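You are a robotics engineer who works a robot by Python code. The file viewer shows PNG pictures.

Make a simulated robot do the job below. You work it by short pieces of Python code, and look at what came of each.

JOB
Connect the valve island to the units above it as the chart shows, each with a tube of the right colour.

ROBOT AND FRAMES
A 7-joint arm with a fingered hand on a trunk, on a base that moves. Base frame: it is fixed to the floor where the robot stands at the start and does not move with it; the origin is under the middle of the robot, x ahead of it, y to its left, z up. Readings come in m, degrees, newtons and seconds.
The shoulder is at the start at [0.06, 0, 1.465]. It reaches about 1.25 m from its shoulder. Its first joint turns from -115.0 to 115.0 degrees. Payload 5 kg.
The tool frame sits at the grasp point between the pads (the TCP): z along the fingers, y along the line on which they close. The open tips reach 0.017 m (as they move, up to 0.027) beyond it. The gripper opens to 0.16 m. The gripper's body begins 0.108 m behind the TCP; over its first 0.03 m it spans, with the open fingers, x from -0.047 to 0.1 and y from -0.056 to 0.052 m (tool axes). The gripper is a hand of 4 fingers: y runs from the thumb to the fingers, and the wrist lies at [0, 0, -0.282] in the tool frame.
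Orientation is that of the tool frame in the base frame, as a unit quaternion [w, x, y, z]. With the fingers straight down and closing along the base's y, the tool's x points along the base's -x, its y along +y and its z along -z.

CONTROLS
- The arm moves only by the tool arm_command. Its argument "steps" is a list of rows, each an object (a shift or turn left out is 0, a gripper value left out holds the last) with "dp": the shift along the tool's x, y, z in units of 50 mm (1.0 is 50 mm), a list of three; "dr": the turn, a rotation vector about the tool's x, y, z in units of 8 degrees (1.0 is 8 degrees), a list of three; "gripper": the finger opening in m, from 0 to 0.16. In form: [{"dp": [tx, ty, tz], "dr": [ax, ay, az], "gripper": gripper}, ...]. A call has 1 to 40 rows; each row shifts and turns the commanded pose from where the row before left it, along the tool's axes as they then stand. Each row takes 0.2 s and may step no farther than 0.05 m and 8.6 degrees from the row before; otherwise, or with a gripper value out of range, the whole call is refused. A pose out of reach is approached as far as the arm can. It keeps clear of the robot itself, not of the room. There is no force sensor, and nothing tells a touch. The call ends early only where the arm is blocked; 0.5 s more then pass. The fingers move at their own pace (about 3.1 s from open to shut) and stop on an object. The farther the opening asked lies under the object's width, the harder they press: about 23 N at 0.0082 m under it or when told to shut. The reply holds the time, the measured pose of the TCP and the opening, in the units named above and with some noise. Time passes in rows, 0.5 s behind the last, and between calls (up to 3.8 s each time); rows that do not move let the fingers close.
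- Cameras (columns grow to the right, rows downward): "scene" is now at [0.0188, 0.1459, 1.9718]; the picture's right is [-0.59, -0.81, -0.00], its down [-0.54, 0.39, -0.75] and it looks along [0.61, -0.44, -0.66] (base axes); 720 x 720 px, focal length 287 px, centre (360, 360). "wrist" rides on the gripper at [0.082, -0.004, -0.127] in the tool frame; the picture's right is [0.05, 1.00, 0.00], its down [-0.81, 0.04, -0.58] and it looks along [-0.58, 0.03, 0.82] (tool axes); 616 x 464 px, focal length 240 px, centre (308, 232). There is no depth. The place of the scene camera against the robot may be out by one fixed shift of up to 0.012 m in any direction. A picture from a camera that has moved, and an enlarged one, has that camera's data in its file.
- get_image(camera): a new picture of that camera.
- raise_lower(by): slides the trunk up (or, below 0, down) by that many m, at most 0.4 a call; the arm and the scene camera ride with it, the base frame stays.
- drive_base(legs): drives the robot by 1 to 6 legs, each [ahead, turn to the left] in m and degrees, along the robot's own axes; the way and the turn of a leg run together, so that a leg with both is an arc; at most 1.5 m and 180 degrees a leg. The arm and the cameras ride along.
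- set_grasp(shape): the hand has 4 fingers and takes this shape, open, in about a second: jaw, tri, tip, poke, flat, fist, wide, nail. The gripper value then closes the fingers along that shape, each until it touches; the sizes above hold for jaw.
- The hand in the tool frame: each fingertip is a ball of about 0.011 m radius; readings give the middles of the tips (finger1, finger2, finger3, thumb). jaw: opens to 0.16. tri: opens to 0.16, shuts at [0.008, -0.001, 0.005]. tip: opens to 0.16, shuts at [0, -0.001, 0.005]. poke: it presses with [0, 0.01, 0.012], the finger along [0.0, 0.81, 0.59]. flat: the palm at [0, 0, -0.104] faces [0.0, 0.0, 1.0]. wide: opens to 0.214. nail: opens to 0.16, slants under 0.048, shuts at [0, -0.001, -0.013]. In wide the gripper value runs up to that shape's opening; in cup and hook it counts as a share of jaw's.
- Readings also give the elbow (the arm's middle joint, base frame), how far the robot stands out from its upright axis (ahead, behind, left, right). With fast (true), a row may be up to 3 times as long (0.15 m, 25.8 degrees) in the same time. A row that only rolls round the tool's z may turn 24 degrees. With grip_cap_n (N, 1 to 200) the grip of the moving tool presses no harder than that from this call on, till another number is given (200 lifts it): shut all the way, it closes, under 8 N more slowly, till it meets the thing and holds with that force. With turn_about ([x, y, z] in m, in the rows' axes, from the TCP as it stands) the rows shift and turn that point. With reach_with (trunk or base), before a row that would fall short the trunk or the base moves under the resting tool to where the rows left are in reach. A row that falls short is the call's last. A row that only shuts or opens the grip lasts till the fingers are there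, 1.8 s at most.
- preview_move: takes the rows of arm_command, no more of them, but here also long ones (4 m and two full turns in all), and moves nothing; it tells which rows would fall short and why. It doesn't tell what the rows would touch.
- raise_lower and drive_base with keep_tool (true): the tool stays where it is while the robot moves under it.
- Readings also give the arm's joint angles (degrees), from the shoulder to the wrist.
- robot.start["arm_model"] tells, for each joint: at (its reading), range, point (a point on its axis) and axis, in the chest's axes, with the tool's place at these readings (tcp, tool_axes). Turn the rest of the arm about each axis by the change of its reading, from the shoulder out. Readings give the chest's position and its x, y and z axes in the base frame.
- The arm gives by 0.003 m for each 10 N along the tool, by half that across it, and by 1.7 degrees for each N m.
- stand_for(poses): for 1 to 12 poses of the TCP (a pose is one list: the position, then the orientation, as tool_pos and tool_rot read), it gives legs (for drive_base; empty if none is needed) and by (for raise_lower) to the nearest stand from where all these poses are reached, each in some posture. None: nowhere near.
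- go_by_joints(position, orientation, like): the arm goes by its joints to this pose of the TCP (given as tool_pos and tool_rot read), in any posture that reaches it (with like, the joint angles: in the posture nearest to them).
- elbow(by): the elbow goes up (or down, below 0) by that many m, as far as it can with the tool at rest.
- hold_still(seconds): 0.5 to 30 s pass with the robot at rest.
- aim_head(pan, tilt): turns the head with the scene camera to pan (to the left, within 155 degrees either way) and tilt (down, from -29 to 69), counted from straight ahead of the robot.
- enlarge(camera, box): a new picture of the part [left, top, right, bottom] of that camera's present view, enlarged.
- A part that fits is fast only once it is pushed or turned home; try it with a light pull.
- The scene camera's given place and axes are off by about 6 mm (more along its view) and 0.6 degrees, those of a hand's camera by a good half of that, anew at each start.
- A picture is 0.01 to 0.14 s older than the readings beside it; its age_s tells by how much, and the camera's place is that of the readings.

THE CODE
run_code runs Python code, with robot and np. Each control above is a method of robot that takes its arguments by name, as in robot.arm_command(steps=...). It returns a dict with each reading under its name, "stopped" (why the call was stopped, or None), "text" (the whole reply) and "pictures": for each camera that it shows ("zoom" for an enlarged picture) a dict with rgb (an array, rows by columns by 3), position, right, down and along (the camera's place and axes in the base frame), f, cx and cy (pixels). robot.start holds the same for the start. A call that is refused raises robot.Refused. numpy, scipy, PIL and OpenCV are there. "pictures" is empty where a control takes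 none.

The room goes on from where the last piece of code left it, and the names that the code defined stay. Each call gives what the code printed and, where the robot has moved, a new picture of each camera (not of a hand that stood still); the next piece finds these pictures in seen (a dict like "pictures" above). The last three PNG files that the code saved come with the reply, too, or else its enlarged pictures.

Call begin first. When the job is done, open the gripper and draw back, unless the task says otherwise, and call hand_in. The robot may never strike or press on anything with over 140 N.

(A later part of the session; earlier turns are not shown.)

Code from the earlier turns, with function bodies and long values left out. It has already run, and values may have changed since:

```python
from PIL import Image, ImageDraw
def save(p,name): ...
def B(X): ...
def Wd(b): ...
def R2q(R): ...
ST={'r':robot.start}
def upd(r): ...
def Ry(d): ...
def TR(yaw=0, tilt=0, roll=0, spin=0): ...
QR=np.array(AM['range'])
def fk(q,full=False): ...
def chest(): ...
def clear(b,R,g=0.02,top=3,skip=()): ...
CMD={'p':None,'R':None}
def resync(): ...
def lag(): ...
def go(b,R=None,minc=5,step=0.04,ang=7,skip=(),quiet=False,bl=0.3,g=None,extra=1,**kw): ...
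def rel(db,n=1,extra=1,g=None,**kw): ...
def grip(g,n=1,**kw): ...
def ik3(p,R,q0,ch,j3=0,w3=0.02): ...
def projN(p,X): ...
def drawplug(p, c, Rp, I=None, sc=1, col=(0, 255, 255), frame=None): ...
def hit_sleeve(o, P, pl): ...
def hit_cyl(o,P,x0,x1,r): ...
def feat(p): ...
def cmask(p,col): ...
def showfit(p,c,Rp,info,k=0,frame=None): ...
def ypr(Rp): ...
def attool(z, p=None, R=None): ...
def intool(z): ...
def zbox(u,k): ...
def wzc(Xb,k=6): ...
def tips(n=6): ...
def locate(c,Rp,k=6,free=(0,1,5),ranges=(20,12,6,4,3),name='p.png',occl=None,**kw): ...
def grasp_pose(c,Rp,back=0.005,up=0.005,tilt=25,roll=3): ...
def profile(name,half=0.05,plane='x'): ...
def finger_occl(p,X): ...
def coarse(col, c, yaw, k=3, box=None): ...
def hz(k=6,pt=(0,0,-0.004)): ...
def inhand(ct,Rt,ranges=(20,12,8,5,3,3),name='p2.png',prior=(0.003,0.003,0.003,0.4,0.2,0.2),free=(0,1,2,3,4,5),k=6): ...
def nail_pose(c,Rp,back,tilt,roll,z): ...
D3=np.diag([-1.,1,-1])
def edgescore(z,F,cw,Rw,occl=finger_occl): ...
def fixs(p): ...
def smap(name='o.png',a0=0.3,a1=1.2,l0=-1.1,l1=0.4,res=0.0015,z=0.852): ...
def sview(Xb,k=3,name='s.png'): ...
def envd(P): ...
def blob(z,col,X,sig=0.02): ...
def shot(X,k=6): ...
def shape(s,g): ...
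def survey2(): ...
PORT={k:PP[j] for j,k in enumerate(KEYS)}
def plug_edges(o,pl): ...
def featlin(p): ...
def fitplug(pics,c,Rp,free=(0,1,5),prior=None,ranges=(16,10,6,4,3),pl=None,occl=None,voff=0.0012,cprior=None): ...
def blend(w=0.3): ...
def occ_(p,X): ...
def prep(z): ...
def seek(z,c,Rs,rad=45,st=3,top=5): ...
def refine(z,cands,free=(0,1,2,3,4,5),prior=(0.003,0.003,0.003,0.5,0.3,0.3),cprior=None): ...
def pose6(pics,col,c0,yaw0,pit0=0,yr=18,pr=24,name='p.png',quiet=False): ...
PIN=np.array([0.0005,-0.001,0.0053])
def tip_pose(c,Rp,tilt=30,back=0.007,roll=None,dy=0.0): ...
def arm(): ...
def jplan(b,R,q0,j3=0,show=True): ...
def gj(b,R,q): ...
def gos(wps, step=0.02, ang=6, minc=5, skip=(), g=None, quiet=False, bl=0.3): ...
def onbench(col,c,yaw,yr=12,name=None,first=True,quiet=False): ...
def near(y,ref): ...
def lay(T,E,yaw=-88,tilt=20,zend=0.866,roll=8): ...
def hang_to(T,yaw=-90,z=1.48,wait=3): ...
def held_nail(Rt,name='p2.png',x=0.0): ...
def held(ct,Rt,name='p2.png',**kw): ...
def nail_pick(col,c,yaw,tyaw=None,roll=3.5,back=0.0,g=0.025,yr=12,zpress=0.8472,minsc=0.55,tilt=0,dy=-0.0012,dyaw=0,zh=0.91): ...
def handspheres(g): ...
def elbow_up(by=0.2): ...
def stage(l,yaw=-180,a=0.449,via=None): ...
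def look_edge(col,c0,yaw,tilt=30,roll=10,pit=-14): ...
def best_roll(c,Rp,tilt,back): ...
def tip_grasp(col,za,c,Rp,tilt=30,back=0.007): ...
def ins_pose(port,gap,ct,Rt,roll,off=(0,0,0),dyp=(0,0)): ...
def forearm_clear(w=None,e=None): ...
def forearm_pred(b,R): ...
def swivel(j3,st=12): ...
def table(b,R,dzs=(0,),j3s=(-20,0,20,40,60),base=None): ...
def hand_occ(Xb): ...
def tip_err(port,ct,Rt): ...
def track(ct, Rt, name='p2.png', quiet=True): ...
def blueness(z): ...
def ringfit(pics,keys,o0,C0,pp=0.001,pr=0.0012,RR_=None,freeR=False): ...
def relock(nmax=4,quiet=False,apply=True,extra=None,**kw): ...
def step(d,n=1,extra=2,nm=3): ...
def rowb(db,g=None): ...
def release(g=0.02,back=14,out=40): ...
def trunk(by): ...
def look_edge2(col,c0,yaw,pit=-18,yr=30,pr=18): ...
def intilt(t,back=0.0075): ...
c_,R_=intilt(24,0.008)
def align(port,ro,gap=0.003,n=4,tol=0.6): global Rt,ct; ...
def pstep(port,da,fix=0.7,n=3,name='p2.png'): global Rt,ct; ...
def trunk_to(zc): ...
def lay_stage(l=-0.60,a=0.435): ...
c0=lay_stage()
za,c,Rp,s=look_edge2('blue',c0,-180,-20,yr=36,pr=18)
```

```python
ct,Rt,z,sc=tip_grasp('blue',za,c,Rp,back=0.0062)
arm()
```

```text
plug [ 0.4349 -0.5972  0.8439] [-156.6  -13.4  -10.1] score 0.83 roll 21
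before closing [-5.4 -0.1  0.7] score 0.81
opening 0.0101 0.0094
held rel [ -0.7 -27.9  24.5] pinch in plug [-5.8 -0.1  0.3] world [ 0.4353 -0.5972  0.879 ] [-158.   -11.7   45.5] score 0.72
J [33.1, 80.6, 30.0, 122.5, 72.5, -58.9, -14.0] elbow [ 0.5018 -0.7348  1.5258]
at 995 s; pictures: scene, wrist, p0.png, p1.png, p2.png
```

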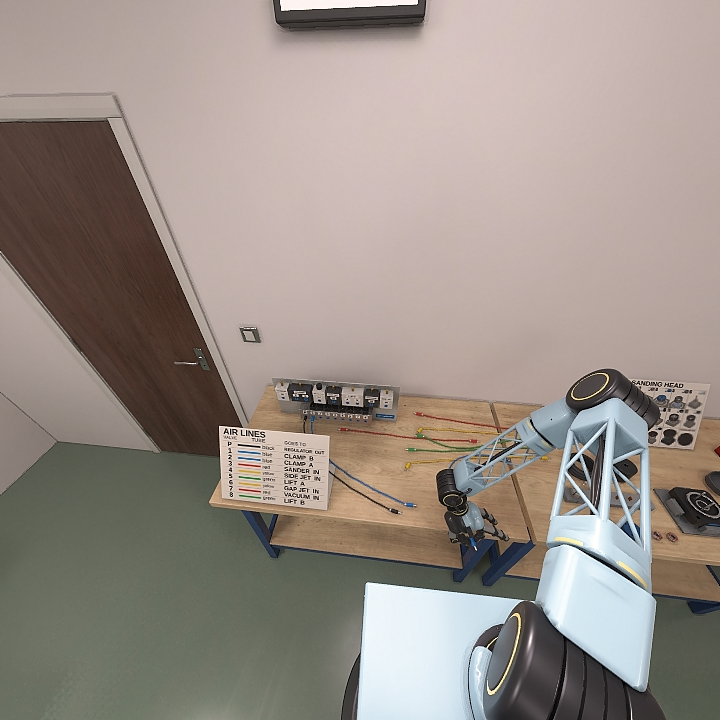

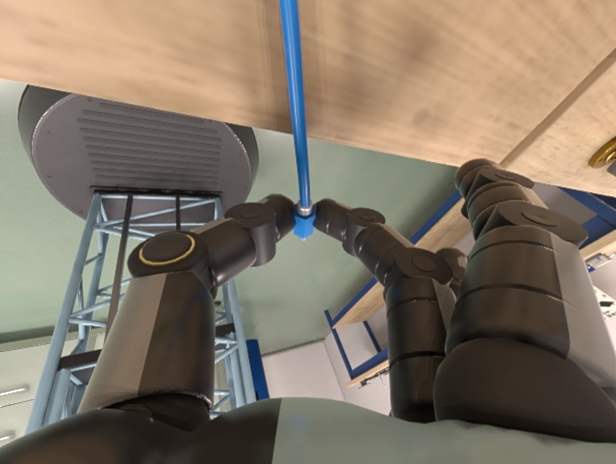

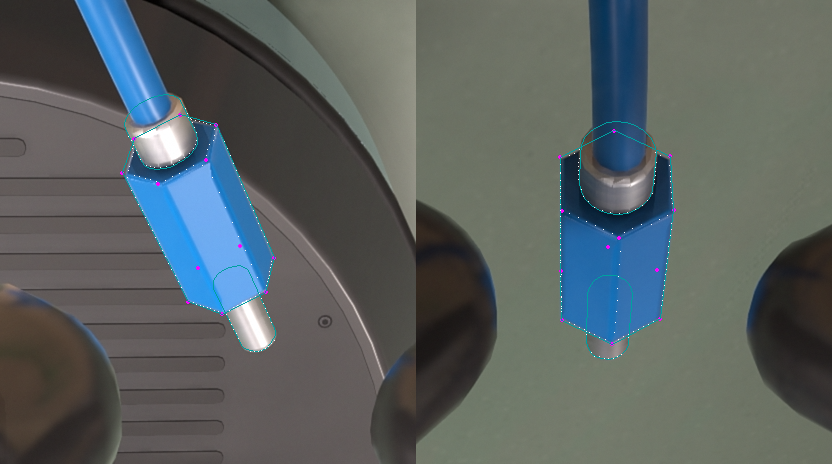

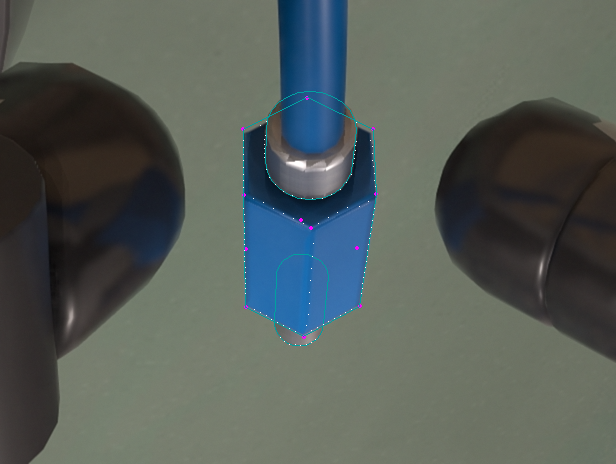

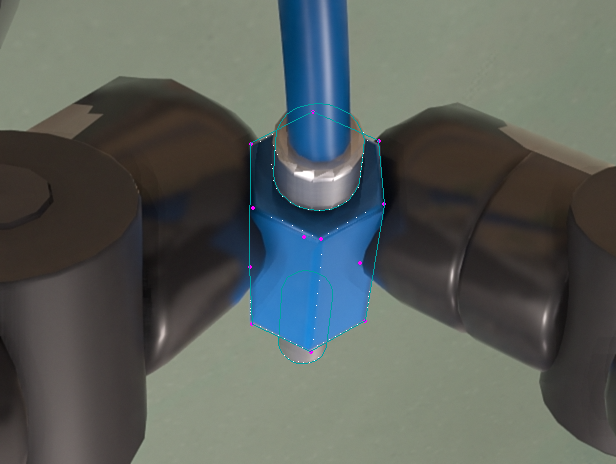

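```python
def jmove(b,R,q0,j3=0,minc=25,run=True,show=False):
    ch=chest();q,e=ik3(Wd(b),R,np.array(q0,float),ch,j3);qa=np.array(ST['r']['joint angles']);w=('',999);dev=0
    if e>0.05 or np.any(q<QR[:,0]+2) or np.any(q>QR[:,1]-2): raise Exception('no ik %s %.2f'%(np.round(q),e))
    for t in np.linspace(0,1,13):
        p,Rr,pts=fk(qa+(q-qa)*t,True);P=B(ch[0]+ch[1]@p);Rw=ch[1]@Rr
        cl=clear(P,Rw,0.02,1)[0];fc=forearm_clear(B(Wd(P)+Rw@[0,0,-0.282]),B(ch[0]+ch[1]@pts[3]))
        if show and round(t*12)%2==0: print(np.round(P,2),'z',np.round(B(Rw[:,2]),2),'fwd',np.round(B(-Rw[:,0]),2),cl,fc)
        for x in (cl,fc):
            if x[1]<w[1]: w=x
    print('jmove to',np.round(q),'worst',w)
    if w[1]<minc: raise Exception('clearance')
    if run: gj(b,R,q)
    return q
rel([0.02,0,0.10],n=5)
q=jmove([0.58,-0.72,1.25],TR(-90,20,0),[25,45,0,100,0,35,-20],0,run=False,show=True)
```

```text
[ 0.46 -0.59  0.99] z [-0.15 -0.4  -0.9 ] fwd [-0.94 -0.21  0.25] ('th/bench', 115.8) ('bench', 358.9)
[ 0.57 -0.59  1.  ] z [ 0.18 -0.29 -0.94] fwd [-0.91 -0.41 -0.05] ('th/bench', 126.0) ('bench', 383.3)
[ 0.64 -0.57  1.03] z [ 0.36 -0.11 -0.93] fwd [-0.75 -0.62 -0.22] ('th/bench', 163.9) ('bench', 417.4)
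[ 0.66 -0.55  1.08] z [ 0.37  0.05 -0.93] fwd [-0.54 -0.8  -0.26] ('th/bench', 207.4) ('bench', 460.7)
[ 0.64 -0.56  1.12] z [ 0.26  0.08 -0.96] fwd [-0.33 -0.93 -0.17] ('th/bench', 250.5) ('wall', 497.9)
[ 0.61 -0.62  1.17] z [ 0.11 -0.06 -0.99] fwd [-0.15 -0.99  0.04] ('th/bench', 303.6) ('wall', 492.2)
[ 0.58 -0.72  1.25] z [-0.   -0.34 -0.94] fwd [ 0.   -0.94  0.34] ('f3/bar', 372.5) ('wall', 494.0)
jmove to [ 16.  28.  -0. 124. -42.  30.  22.] worst ('th/bench', 115.2)
at 997 s; pictures: scene, wrist
```

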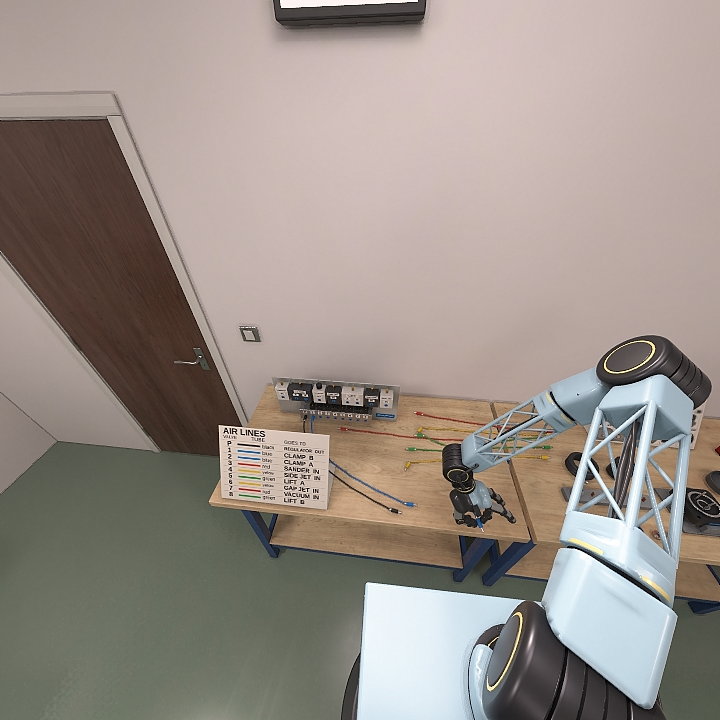

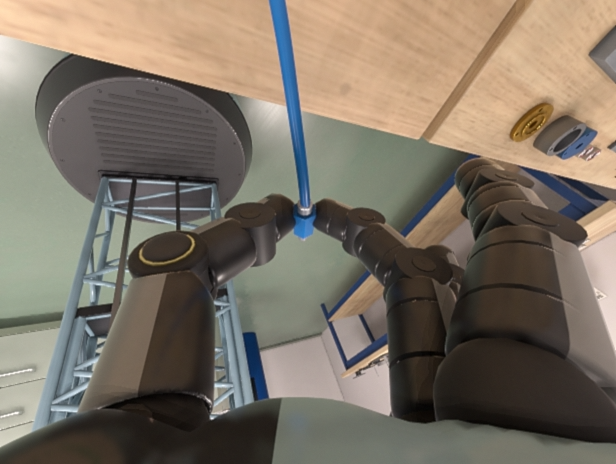

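```python
rel([0.03,-0.03,0.12],n=6)
q=jmove([0.60,-0.72,1.36],TR(-90,20,0),[16,28,0,124,-42,30,22],0)
gos([([0.62,-0.68,1.49],TR(-70,30,0)),([0.675,-0.52,1.49],TR(-18,30,0))],step=0.012,ang=4)
upd(robot.hold_still(seconds=4))
c_,R_=intilt(24,0.006)
ct,Rt,z,sc=held(c_,R_,'p2.png',pr=6,yr=4,rr=(-10,0,10),rad=30)
```

```text
jmove to [ 15.  19.   0. 118. -30.  41.   8.] worst ('th/bench', 235.7)
Traceback (most recent call last):
  File "code137", line 2, in <module>
    q=jmove([0.60,-0.72,1.36],TR(-90,20,0),[16,28,0,124,-42,30,22],0)
  File "code136", line 12, in jmove
    if run: gj(b,R,q)
            ~~^^^^^^^
  File "code62", line 10, in gj
    r=upd(robot.go_by_joints(position=[float(x) for x in Wd(b)],orientation=R2q(R),like=[float(x) for x in q]))
          ~~~~~~~~~~~~~~~~~~^^^^^^^^^^^^^^^^^^^^^^^^^^^^^^^^^^^^^^^^^^^^^^^^^^^^^^^^^^^^^^^^^^^^^^^^^^^^^^^^^^
Refused: it found no way there; nothing moved
at 1000 s; pictures: scene, wrist
```

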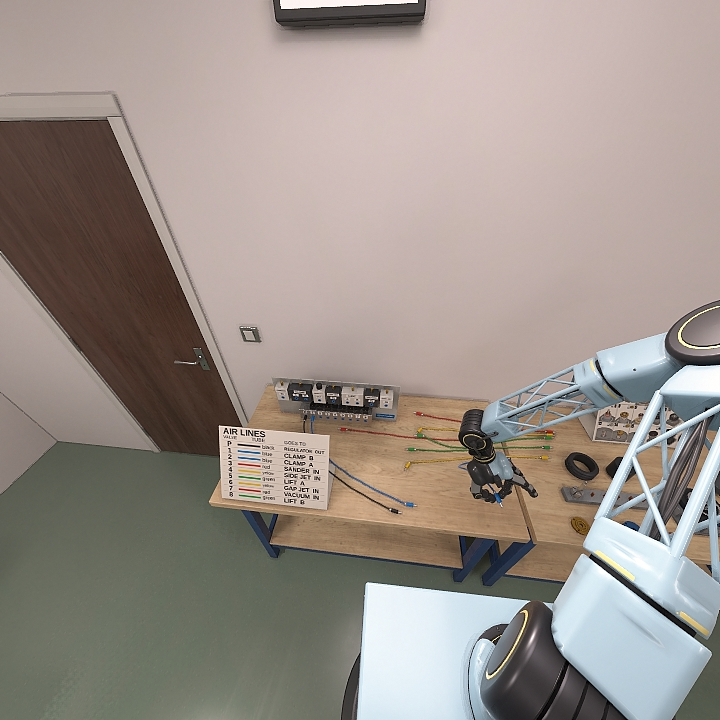

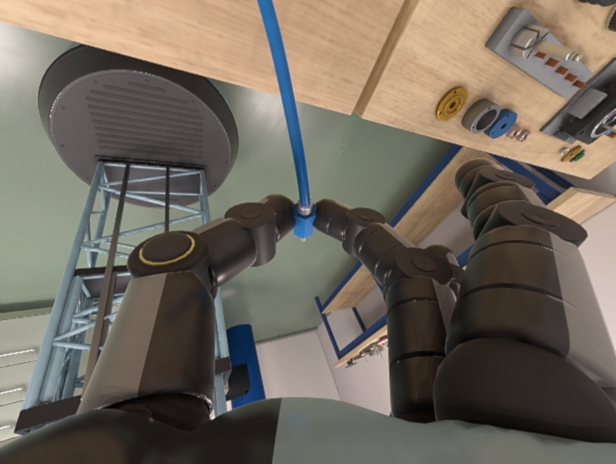

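```python
def gjs(b,R,q,n=4):
    ch=chest();qa=np.array(ST['r']['joint angles'])
    for t in np.linspace(0,1,n+1)[1:]:
        qi=qa+(q-qa)*t;p,Rr=fk(qi);P=ch[0]+ch[1]@p;Rw=ch[1]@Rr
        if t==1: P,Rw=Wd(b),R
        r=upd(robot.go_by_joints(position=[float(x) for x in P],orientation=R2q(Rw),like=[float(x) for x in qi]))
        CMD['p']=P;CMD['R']=Rw.copy()
        if r['stopped'] or np.abs(np.array(r['joint angles'])-qi).max()>25: print('gjs',r['stopped'],np.round(qi),r['joint angles'])
        if r['stopped']: resync();raise Exception('stopped')
    print(lag());arm()
    if np.linalg.norm(lag()[0])>5: resync()
arm()
b,R=[0.60,-0.72,1.36],TR(-90,20,0)
q=jmove(b,R,[16,28,0,124,-42,30,22],0,run=False,show=True)
gjs(b,R,q,4)
```

```text
J [42.1, 55.1, 43.3, 130.7, 95.6, -59.7, -34.4] elbow [ 0.4104 -0.7476  1.7411]
[ 0.49 -0.62  1.11] z [-0.15 -0.4  -0.9 ] fwd [-0.94 -0.21  0.25] ('th/bench', 235.7) ('units', 473.4)
[ 0.61 -0.62  1.12] z [ 0.23 -0.33 -0.92] fwd [-0.9  -0.42 -0.07] ('th/bench', 246.7) ('units', 480.4)
[ 0.7  -0.59  1.16] z [ 0.45 -0.15 -0.88] fwd [-0.72 -0.64 -0.26] ('th/bench', 285.8) ('units', 496.7)
[ 0.72 -0.57  1.2 ] z [ 0.48  0.03 -0.88] fwd [-0.48 -0.82 -0.29] ('f1/wall', 284.7) ('wall', 486.6)
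[ 0.7  -0.57  1.24] z [ 0.36  0.08 -0.93] fwd [-0.27 -0.94 -0.19] ('f1/wall', 291.5) ('wall', 477.0)
[ 0.65 -0.62  1.28] z [ 0.17 -0.05 -0.98] fwd [-0.1  -0.99  0.03] ('f1/wall', 329.9) ('wall', 473.7)
[ 0.6  -0.72  1.36] z [ 0.   -0.34 -0.94] fwd [-0.   -0.94  0.34] ('f1/wall', 379.2) ('wall', 478.9)
jmove to [ 15.  19.   0. 118. -30.  41.   8.] worst ('th/bench', 235.7)
(array([-0.9, -0.6, -0.8]), array([ 0.04, -0.09, -0.03]))
J [14.6, 19.4, -0.9, 118.2, -29.6, 41.2, 7.9] elbow [ 0.2694 -0.5373  1.9356]
at 1008 s; pictures: scene, wrist
```

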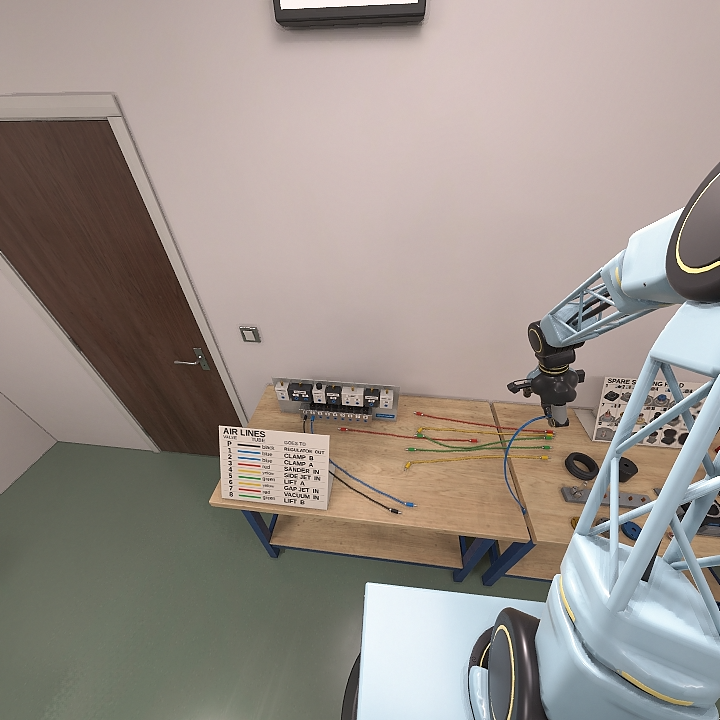

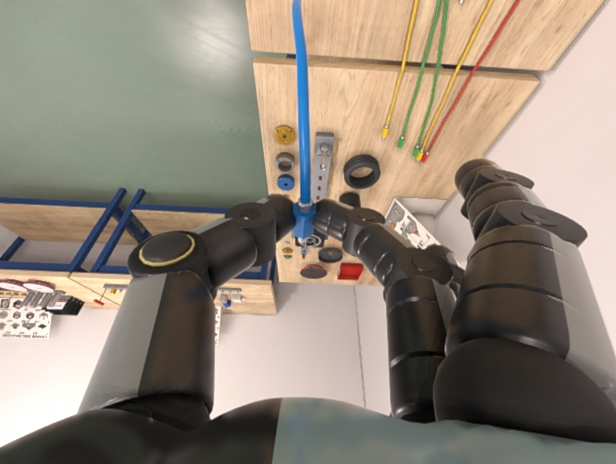

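```python
z=sview([0.57,-0.80,0.86],6,'s0.png')
gos([([0.58,-0.80,1.42],TR(-80,25,0)),([0.60,-0.85,1.51],TR(-70,30,0))],step=0.012,ang=4)
z=sview([0.57,-0.80,0.9],5,'s1.png')
```

```text
at [ 0.6  -0.85  1.51] lag [ 0.2 -1.1  0.1] [-0.02 -0.   -0.27] J [24.0, 9.3, -2.7, 113.2, -32.4, 39.8, -23.4] elbow z 1.96 clr ('f3/wall', 406.2)
at 1014 s; pictures: scene, wrist, s0.png, s1.png
```

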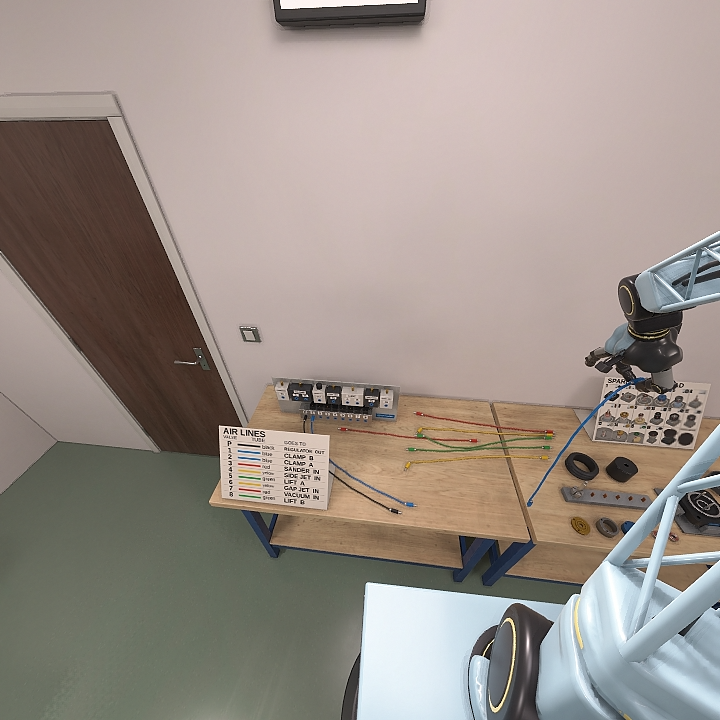

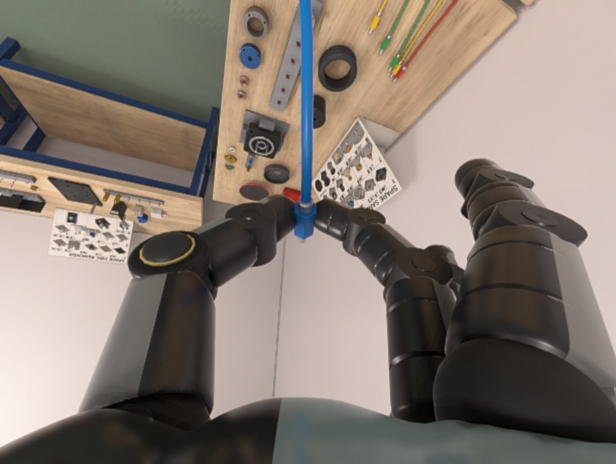

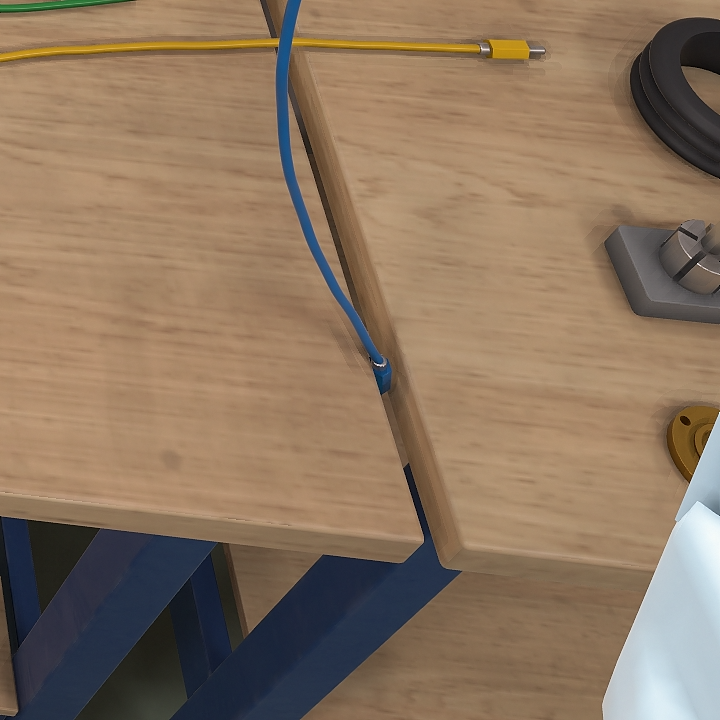

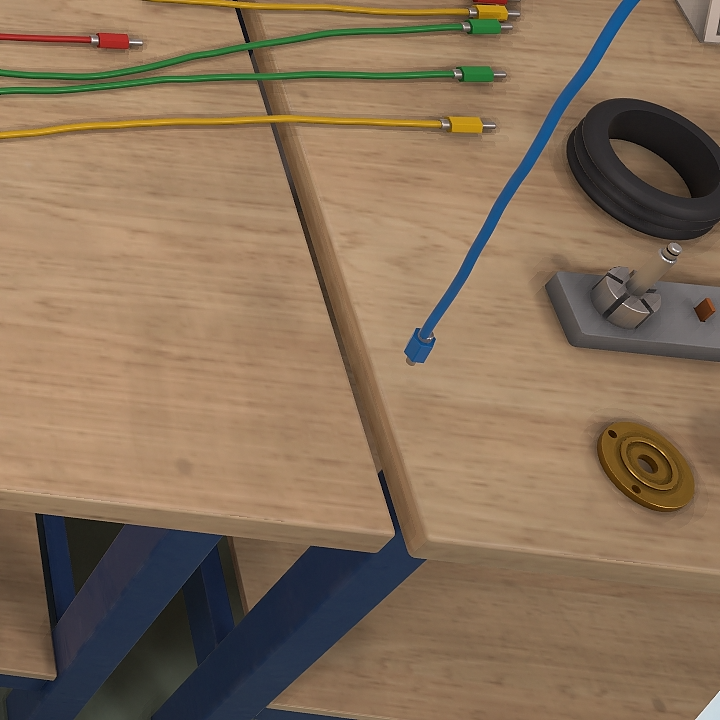

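```python
gos([([0.675,-0.52,1.49],TR(-18,30,0))],step=0.012,ang=4)
upd(robot.hold_still(seconds=4))
c_,R_=intilt(24,0.006)
ct,Rt,z,sc=held(c_,R_,'p2.png',pr=6,yr=4,rr=(-10,0,10),rad=30)
t=-ypr(D3@Rt)[1]
gos([([0.675,-0.52,1.47],TR(-15,30,0)),([0.695,-0.48,1.41],TR(-10,28,3)),([0.72,-0.40,1.30],TR(-5,25,10)),([0.76,-0.29,1.15],TR(0,t,15))],step=0.015,ang=4)
trunk_to(1.11)
```

```text
at [ 0.675 -0.52   1.49 ] lag [-0.3  1.4  2.5] [0.28 0.06 0.08] J [11.8, 4.0, 12.5, 122.5, -22.8, 26.9, -52.6] elbow z 1.98 clr ('f3/wall', 373.4)
held rel [ -1.7 -19.9  23.2] pinch in plug [-5.6 -0.1  1.3] world [ 0.6823 -0.5225  1.4858] [-19.7  10.1  24.1] score 0.73
at [ 0.76 -0.29  1.15] lag [-0.1 -1.4  0.6] [-0.03 -0.04 -0.14] J [2.0, 45.5, 16.5, 111.3, -22.4, 2.1, -56.5] elbow z 1.80 clr ('f3/nip', 132.2)
trunk None chest z 1.113 lag [-0.4 -0.4  1. ]
J [23.6, 20.6, 43.6, 101.2, -9.6, 40.1, -65.0] elbow [ 0.27   -0.5391  1.5688]
at 1041 s; pictures: scene, wrist, p2.png
```

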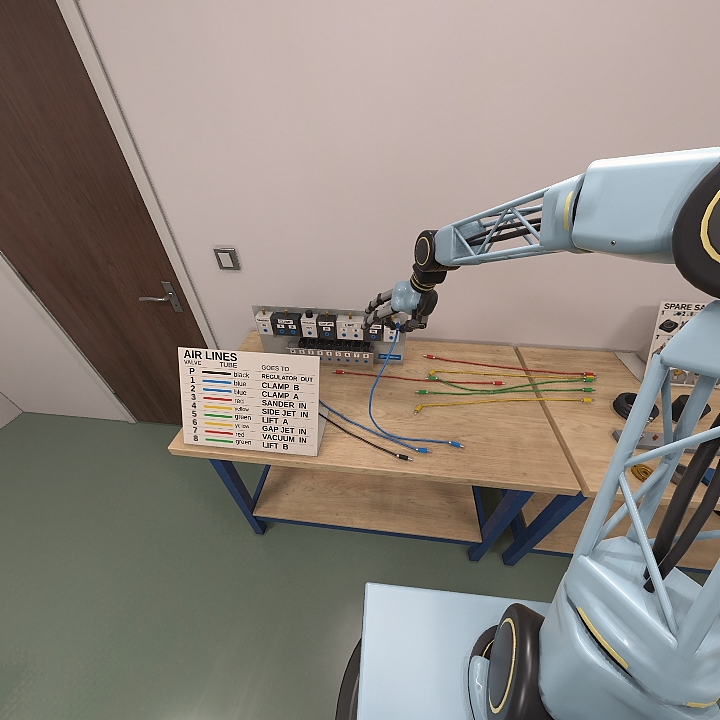

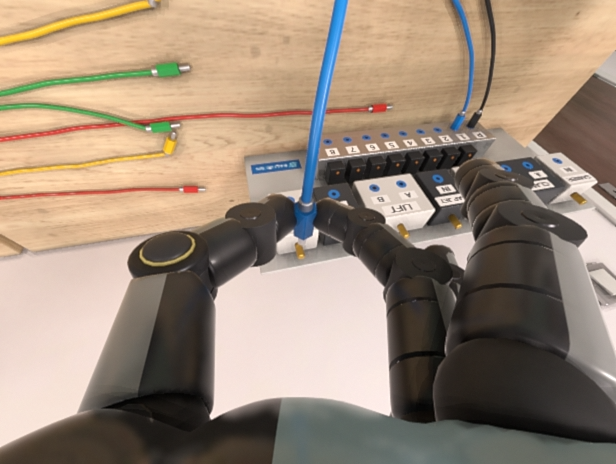

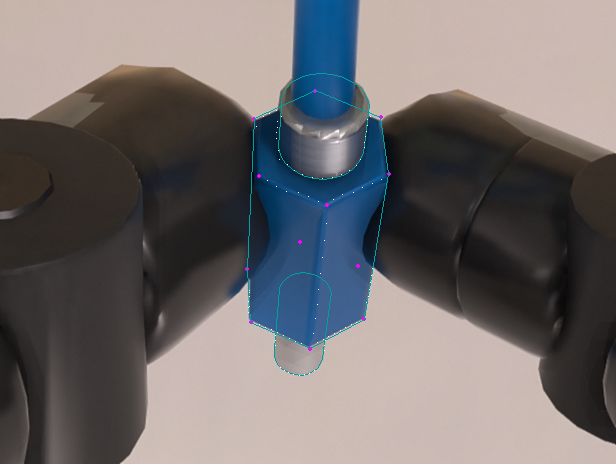

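```python
def pick_roll(port,ct,Rt,ros,show=True):
    out=[]
    for ro in ros:
        b,R=ins_pose(port,-0.0145,ct,Rt,ro);c1=[x for x in clear(b,R,0.012,5) if not x[0].startswith(('th/island','f2/island','th/units','f2/units'))]
        b,R=ins_pose(port,0.012,ct,Rt,ro);c2=clear(b,R,0.012,1)
        if show: print(ro,c1[:2],c2)
        out.append((min(c1[0][1],c2[0][1]-6),ro))
    return max(out)[::-1]
ct,Rt,z,sc=track(ct,Rt,'p2.png',quiet=False)
print(pick_roll('2',ct,Rt,range(26,50,3)))
```

```text
held rel [ -1.8 -19.6  23. ] pinch [-5.7 -0.   1.2] score 0.76
26 [('f3/island', -2.3), ('f3/units', -0.3)] [('f3/island', 9.4)]
29 [('f3/units', -1.0), ('f3/island', 1.8)] [('f3/island', 11.5)]
32 [('f3/units', -1.5), ('f3/valves', 2.6)] [('f3/island', 14.0)]
35 [('f3/units', -1.7), ('f3/valves', 3.6)] [('f3/island', 16.7)]
38 [('f3/units', -1.9), ('f3/valves', 2.4)] [('f3/valves', 19.5)]
41 [('f3/units', -2.6), ('f3/valves', 2.8)] [('f3/valves', 17.8)]
44 [('f3/units', -3.1), ('f3/valves', 3.9)] [('f3/valves', 16.8)]
47 [('f3/units', -3.7), ('f3/valves', 3.5)] [('f3/valves', 16.6)]
(29, -1.0)
at 1041 s; pictures: p2.png
```

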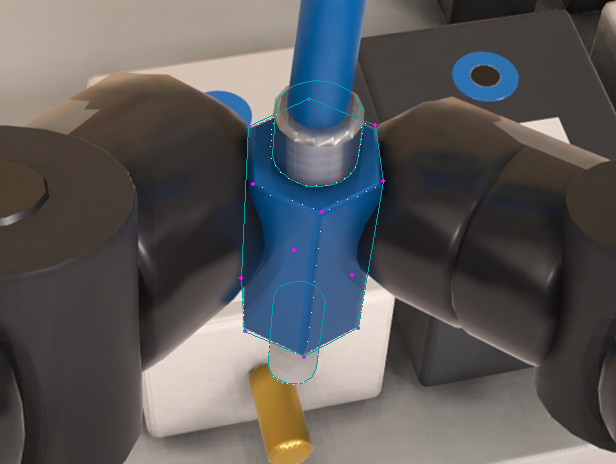

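```python
RO=35
def approach(port,ro,via=True,j3=None,gap=0.010):
    global ct,Rt
    b,R=ins_pose(port,gap,ct,Rt,ro)
    w=np.array([0.825,min(b[1]-0.05,-0.10),b[2]+0.07]);t=-ypr(D3@Rt)[1]
    if via: gos([((B(CMD['p'])+w)/2,TR(0,t,(ro+15)/2)),(w,R)],step=0.015,ang=4)
    if j3 is not None: swivel(j3)
    r=relock();ct,Rt,z,sc=track(ct,Rt,'p2.png',quiet=False)
    b,R=ins_pose(port,gap,ct,Rt,ro);fp=forearm_pred(b,R);print(fp)
    if fp[0][1]<12: raise Exception('forearm')
    go(b,R,step=0.012,bl=0,minc=3)
approach('2',RO,j3=20)
ok=align('2',RO,n=5)
```

```text
at [ 0.825  -0.1     0.9688] lag [0.4 0.9 0.1] [0.25 0.01 0.11] J [10.7, 46.1, 42.7, 96.1, -10.9, 15.4, -61.4] elbow z 1.43 clr ('f3/units', 30.2)
J [-4.5, 39.8, 19.7, 95.7, 39.1, 19.5, -102.3] elbow [ 0.415  -0.4386  1.4655]
(array([-0.5,  0.2,  0.2]), array([-0.08,  0.36,  0.04])) ('chart', 157.1)
rings {'LA': 60, 'LB': 60, '4': 26, '3': 59, '2': 59, '1': 22} hand off by [-0.5 -0.7 -0.9] [-0.17  0.23  0.11] dR -0.01
held rel [ -1.5 -19.5  23.8] pinch [-5.7  0.   1.2] score 0.78
(('chart', 52.4), array([-18.,  51.,  13.,  83.,  38.,  17., -94.]))
at [0.8496 0.0286 0.8989] lag [0.2 0.5 0.2] [ 0.36 -0.2  -0.16] J [-18.1, 50.8, 14.0, 82.9, 38.2, 16.1, -94.5] clr ('f3/valves', 15.2)
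align 2 dev [-0.2  0.6  0.3] tip [-9.93  1.06 -0.01] [ 0.6 -0.2] rel [ -1.1 -20.3  23.9] sc 0.75 ('chart', 51.6)
align 2 dev [ 0.6 -0.1  0.2] tip [-2.28  0.05  0.15] [ 1.  -0.1] rel [ -0.8 -20.4  23.4] sc 0.77 ('chart', 56.7)
at 1053 s; pictures: scene, wrist, p2.png
```

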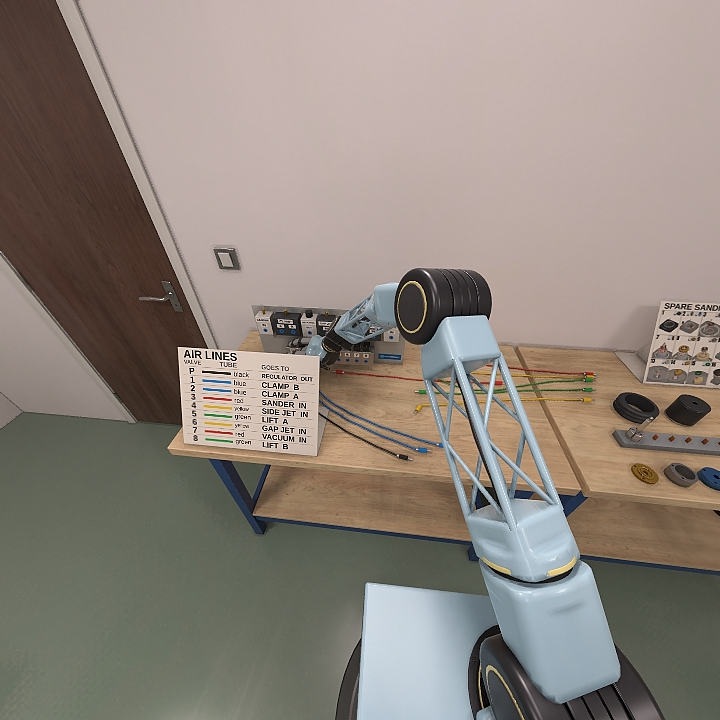

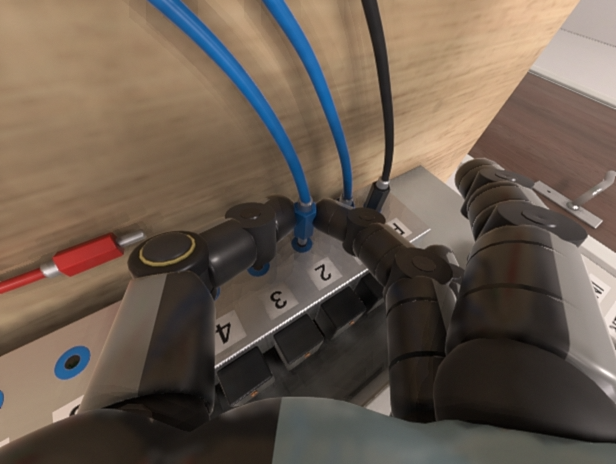

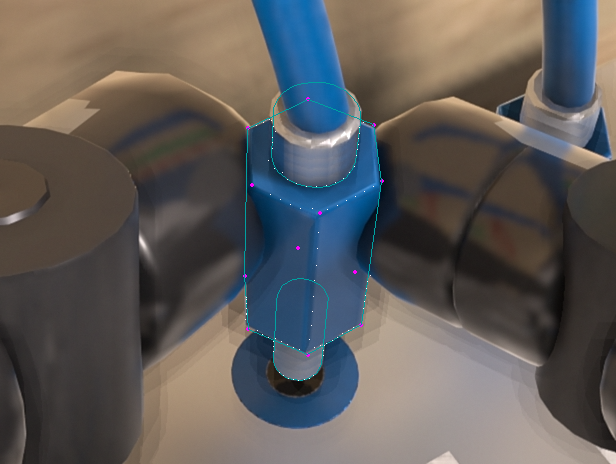

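```python
def leanback(port,dt):
    global ct,Rt
    R=CMD['R']@Ry(-dt);P=CMD['p']+CMD['R']@PIN-R@PIN
    go(B(P),R,minc=-8,ang=2,bl=0,quiet=True,extra=2)
    Rt=Ry(dt*0.8)@Rt;ct=PIN+Ry(dt*0.8)@(ct-PIN)
    r=relock(nmax=3,quiet=True);ct,Rt,z,sc=track(ct,Rt,'p2.png')
    print('lean',dt,'dev',np.round(r[2]*1000,1),'tip',tip_err(port,ct,Rt),'rel',ypr(D3@Rt),'sc %.2f'%sc,clear(B(CMD['p']),CMD['R'],0.012,2))
m,e,ang=pstep('2',6.5)
assert m>4.5 and np.abs(ang).max()<3
m,e,ang=pstep('2',5.5,fix=0.5,name='p1.png')
assert m>3
leanback('2',5)
```

```text
push 6.5 dev [-0.3  0.3 -1.1] tip [ 3.91  0.54 -1.13] [ 1.3 -0.3] rel [ -0.7 -20.8  23.5] pinch [-6.   0.2  1.3] sc 0.77 op 0.009
push 5.5 dev [-0.7  0.1  0. ] tip [ 8.65  0.73 -0.87] [ 1.8 -0.8] rel [ -0.5 -21.3  23.9] pinch [-6.   0.2  1.4] sc 0.71 op 0.009
lean 5 dev [ 0.7 -0.  -0.3] tip (array([ 9.38,  0.35, -0.69]), array([ 1.4, -0.1])) rel [ -0.5 -25.5  24. ] sc 0.69 [('f3/valves', 5.1), ('f3/units', 6.8)]
at 1057 s; pictures: scene, wrist, p1.png, p2.png
```

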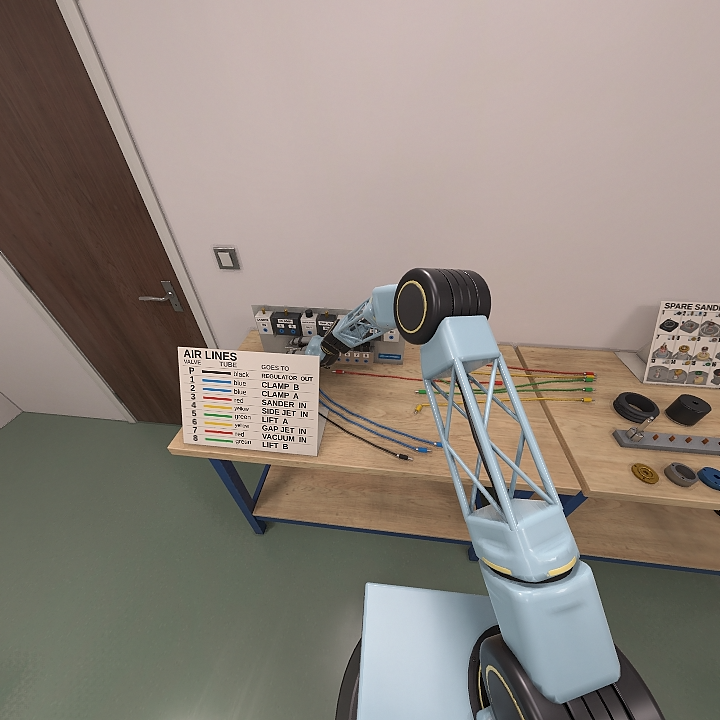

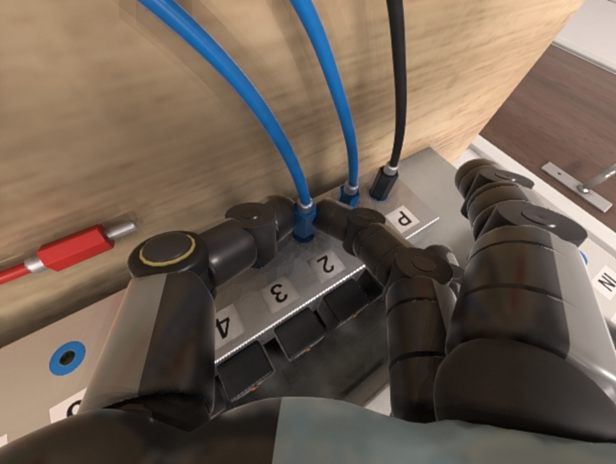

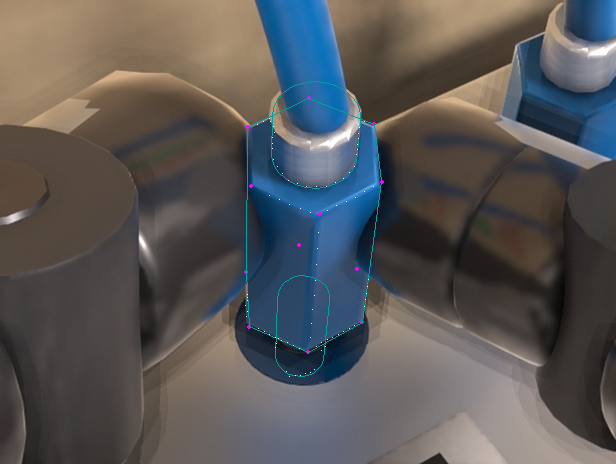

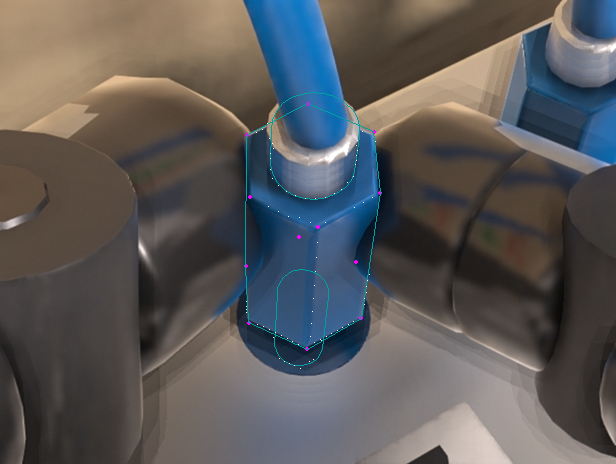

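```python
def home(port,comp=1.0):
    e,ang=tip_err(port,ct,Rt);last=e[0];ok=False
    for i in range(7):
        da=3.0 if e[0]<13 else 2.0
        m,e,ang=pstep(port,da,fix=0.3 if i==0 else 0,name='p1.png');comp+=da-m
        if e[0]>13.2 and e[0]-last<0.7 and comp>3.5: ok=True;break
        if comp>8.5: break
        last=e[0]
    print('home',ok,'compression %.1f'%comp,ST['r']['fingertips'][2],clear(B(CMD['p']),CMD['R'],0.012,2))
    return ok,comp
def pull(port,comp):
    m1,e,ang=pstep(port,-comp,fix=0,name=None);m2,e,ang=pstep(port,-3,fix=0)
    print('pull: hand moved %.1f of %.1f'%(-(m1+m2),comp+3));return -(m1+m2)<2.6
ok,comp=home('2',0.5)
if ok: print(pull('2',comp))
```

```text
push 3.0 dev [-2.2  0.3 -0. ] tip [10.06  0.47 -0.83] [ 1.2 -0.5] rel [ -1.  -25.5  23.8] pinch [-5.9  0.3  1.4] sc 0.70 op 0.009
push 3.0 dev [-1.9  0.1 -0.2] tip [11.08  0.47 -0.78] [ 1.  -0.1] rel [ -0.9 -24.9  24. ] pinch [-5.8  0.3  1.4] sc 0.69 op 0.009
push 3.0 dev [-1.8  0.4  0.1] tip [12.23  0.51 -0.79] [ 0.4 -0.1] rel [ -1.4 -24.6  23.5] pinch [-5.7  0.4  1.5] sc 0.74 op 0.009
push 3.0 dev [ 1.3  0.2 -0. ] tip [16.43  0.82 -0.88] [ 0.6 -0.2] rel [ -1.3 -24.7  24. ] pinch [-5.6  0.4  1.5] sc 0.69 op 0.0091
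push 2.0 dev [-1.7  0.3 -0.2] tip [16.64  0.63 -0.9 ] [-0.4  0.3] rel [ -1.9 -23.7  24.3] pinch [-5.5  0.4  1.6] sc 0.67 op 0.0091
home True compression 6.7 [-0.0296, 0.0941, 0.0042] [('f3/units', 0.7), ('th/island', 2.7)]
push -6.7 dev [ 5.6 -0.6  0.2] tip [15.56 -0.96  1.22] [-1.3  2.4] rel [ -1.4 -21.8  24.4] pinch [-5.5  0.1  0.8] sc 0.64 op 0.009
push -3.0 dev [ 2.9 -0.1 -0.1] tip [15.34 -0.81  1.3 ] [-0.5  2.4] rel [ -0.7 -22.4  26.6] pinch [-5.4  0.   0.5] sc 0.68 op 0.009
pull: hand moved 1.2 of 9.7
True
at 1064 s; pictures: scene, wrist, p1.png, p2.png
```

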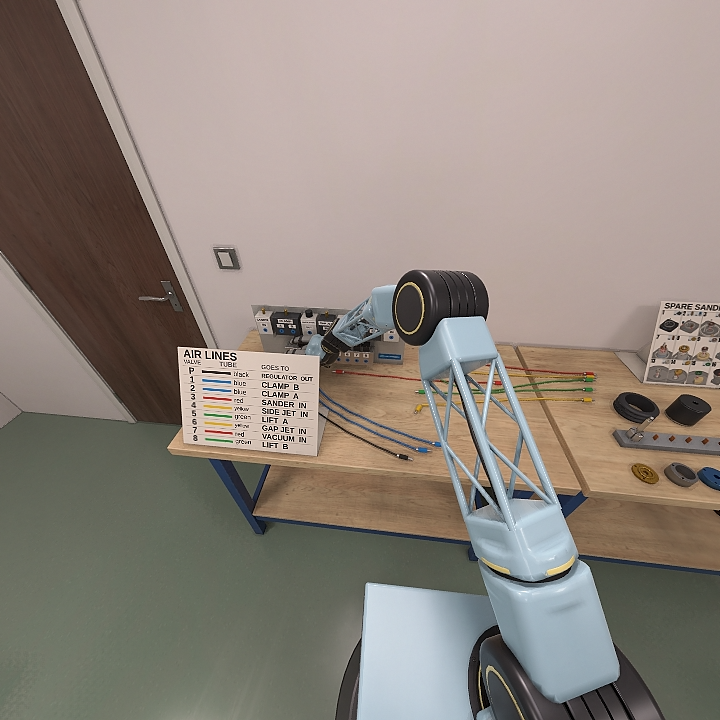

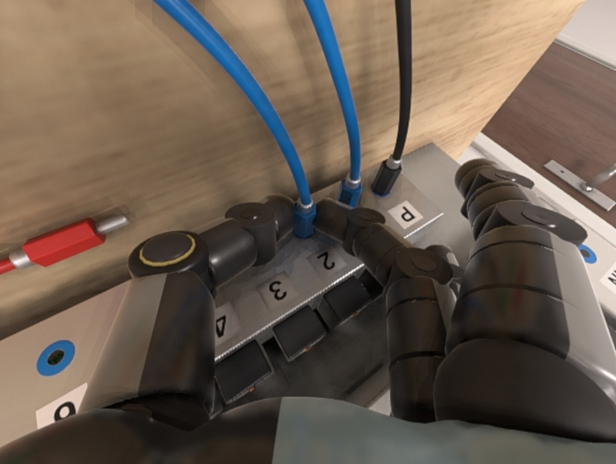

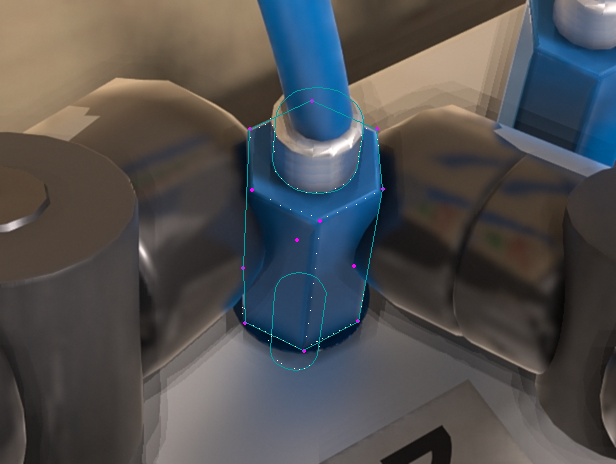

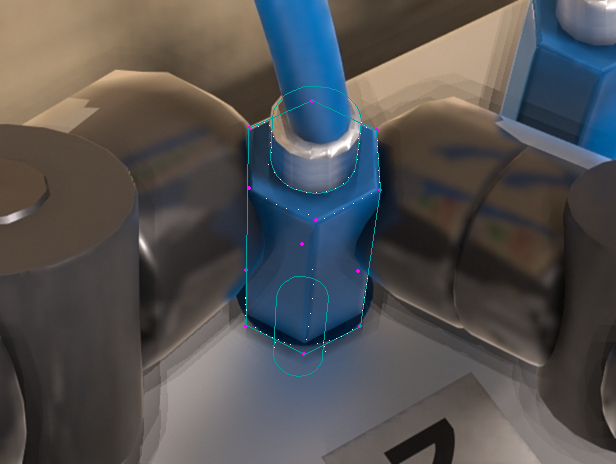

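```python
def leave(port,name='p1.png'):
    b0=B(CMD['p']);R0=CMD['R'].copy();release();r=relock()
    z=shot(PORT[port]-[0.012,0,0],4);save(z,name);return b0,R0
b0,R0=leave('2','l.png')
gos([(b0+np.array([-40,-80,80])/1000,R0),(b0+np.array([-70,-200,130])/1000,R0),(np.array([0.78,-0.40,1.08]),TR(0,15,5))],quiet=True)
gos([([0.82,-0.60,1.02],TR(-45,0,0)),([0.866,-0.69,0.95],TR(-90,0,3.5))],step=0.03,ang=7)
trunk_to(1.28)
ct,Rt,z,sc=nail_pick('red',[0.866,-0.69],-90,yr=9)
Image.open('l.png').save('p0.png')
```

```text
[[0.0295, 0.1231, -0.0127], [0.0, 0.0203, 0.0058], [-0.0298, 0.1195, -0.0099], [-0.001, -0.0236, 0.004]] (array([-2.3, -2. ,  1.7]), array([ 0.1 , -0.02, -0.05]))
rings {'2': 30, '1': 18, 'P': 29, 'REG': 36, 'CA': 8} hand off by [-3.  -1.4  0.2] [ 0.07  0.06 -0.05] dR -0.00
at [ 0.866 -0.69   0.95 ] lag [1.5 1.6 3.7] [ 0.1  -0.17  0.02] J [1.3, 48.0, -24.7, 74.6, 22.8, 58.7, -28.6] elbow z 1.42 clr ('f3/units', 53.5)
trunk None chest z 1.280 lag [0.8 0.2 1.1]
J [2.9, 58.8, -21.4, 76.5, 27.1, 46.2, -31.8] elbow [ 0.5161 -0.5193  1.5036]
plug [ 0.8636 -0.6861  0.855 ] -87.8 score 0.81
plug [ 0.8643 -0.6857  0.855 ] -87.6 score 0.83
down lag [-0.6  0.1  3.7] opening 0.003 0.0
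held rel [-0.4  1.2 -4.5] pinch in plug [-0.2  6.9 -5.6] world [ 0.8583 -0.6859  0.8796] [-88.1   1.2  -1. ] score 0.70
at 1091 s; pictures: scene, wrist, p1.png, p2.png, p0.png
```

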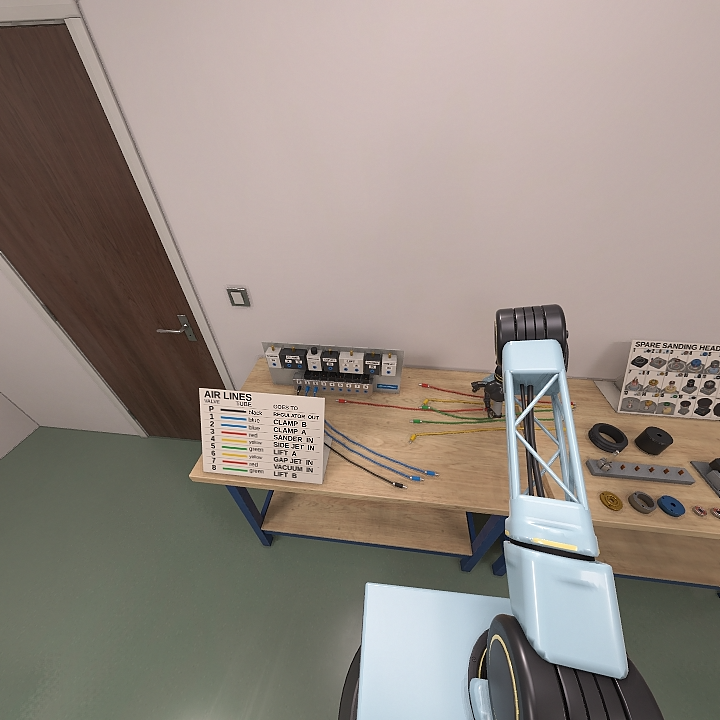

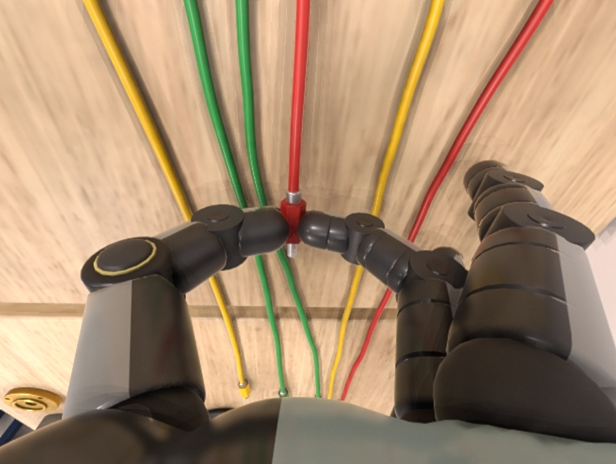

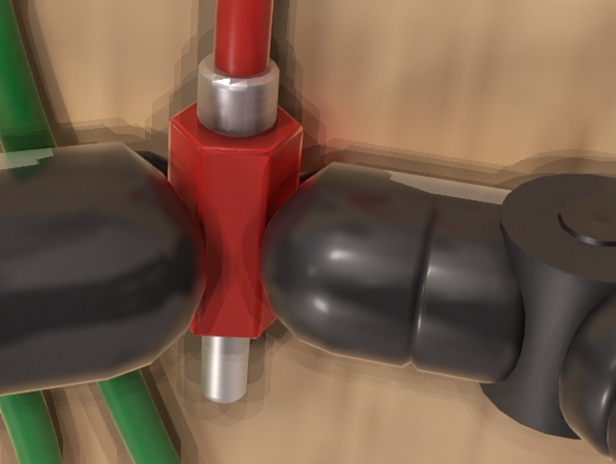

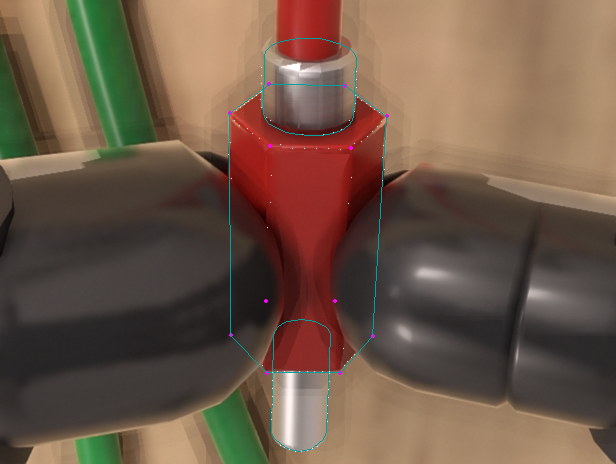

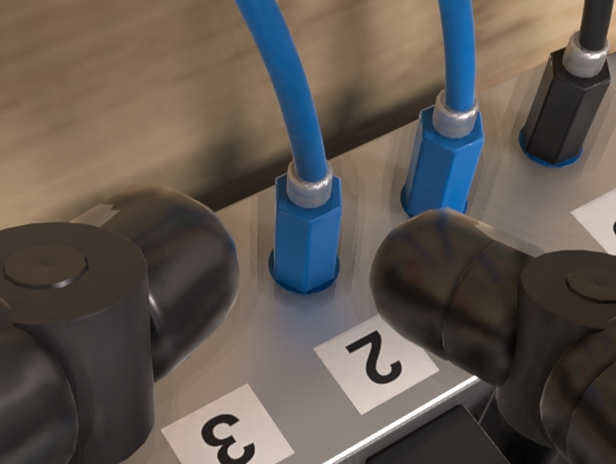

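```python
gos([([0.85,-0.68,1.0],TR(-90,5,0)),([0.83,-0.60,1.2],TR(-90,15,0))],step=0.015,ang=4)
z=sview([0.85,-0.4,0.9],4,'s0.png')
gos([([0.81,-0.48,1.36],TR(-90,20,0)),([0.80,-0.36,1.47],TR(-90,20,0)),([0.78,-0.36,1.51],TR(-90,20,0))],step=0.015,ang=4)
z=sview([0.85,-0.4,0.9],4,'s1.png')
```

```text
at [ 0.83 -0.6   1.2 ] lag [0.4 0.1 1.2] [ 0.07  0.04 -0.03] J [-18.9, 42.2, -37.1, 80.8, 10.5, 61.3, -13.7] elbow z 1.63 clr ('f1/bench', 35.1)
at [ 0.78 -0.36  1.51] lag [ 0.7  2.2 -0.2] [-0.09  0.17  0.15] J [-36.6, 35.1, -41.5, 53.4, 2.2, 99.6, 1.8] elbow z 1.67 clr ('f3/wall', 178.9)
at 1103 s; pictures: scene, wrist, s0.png, s1.png
```

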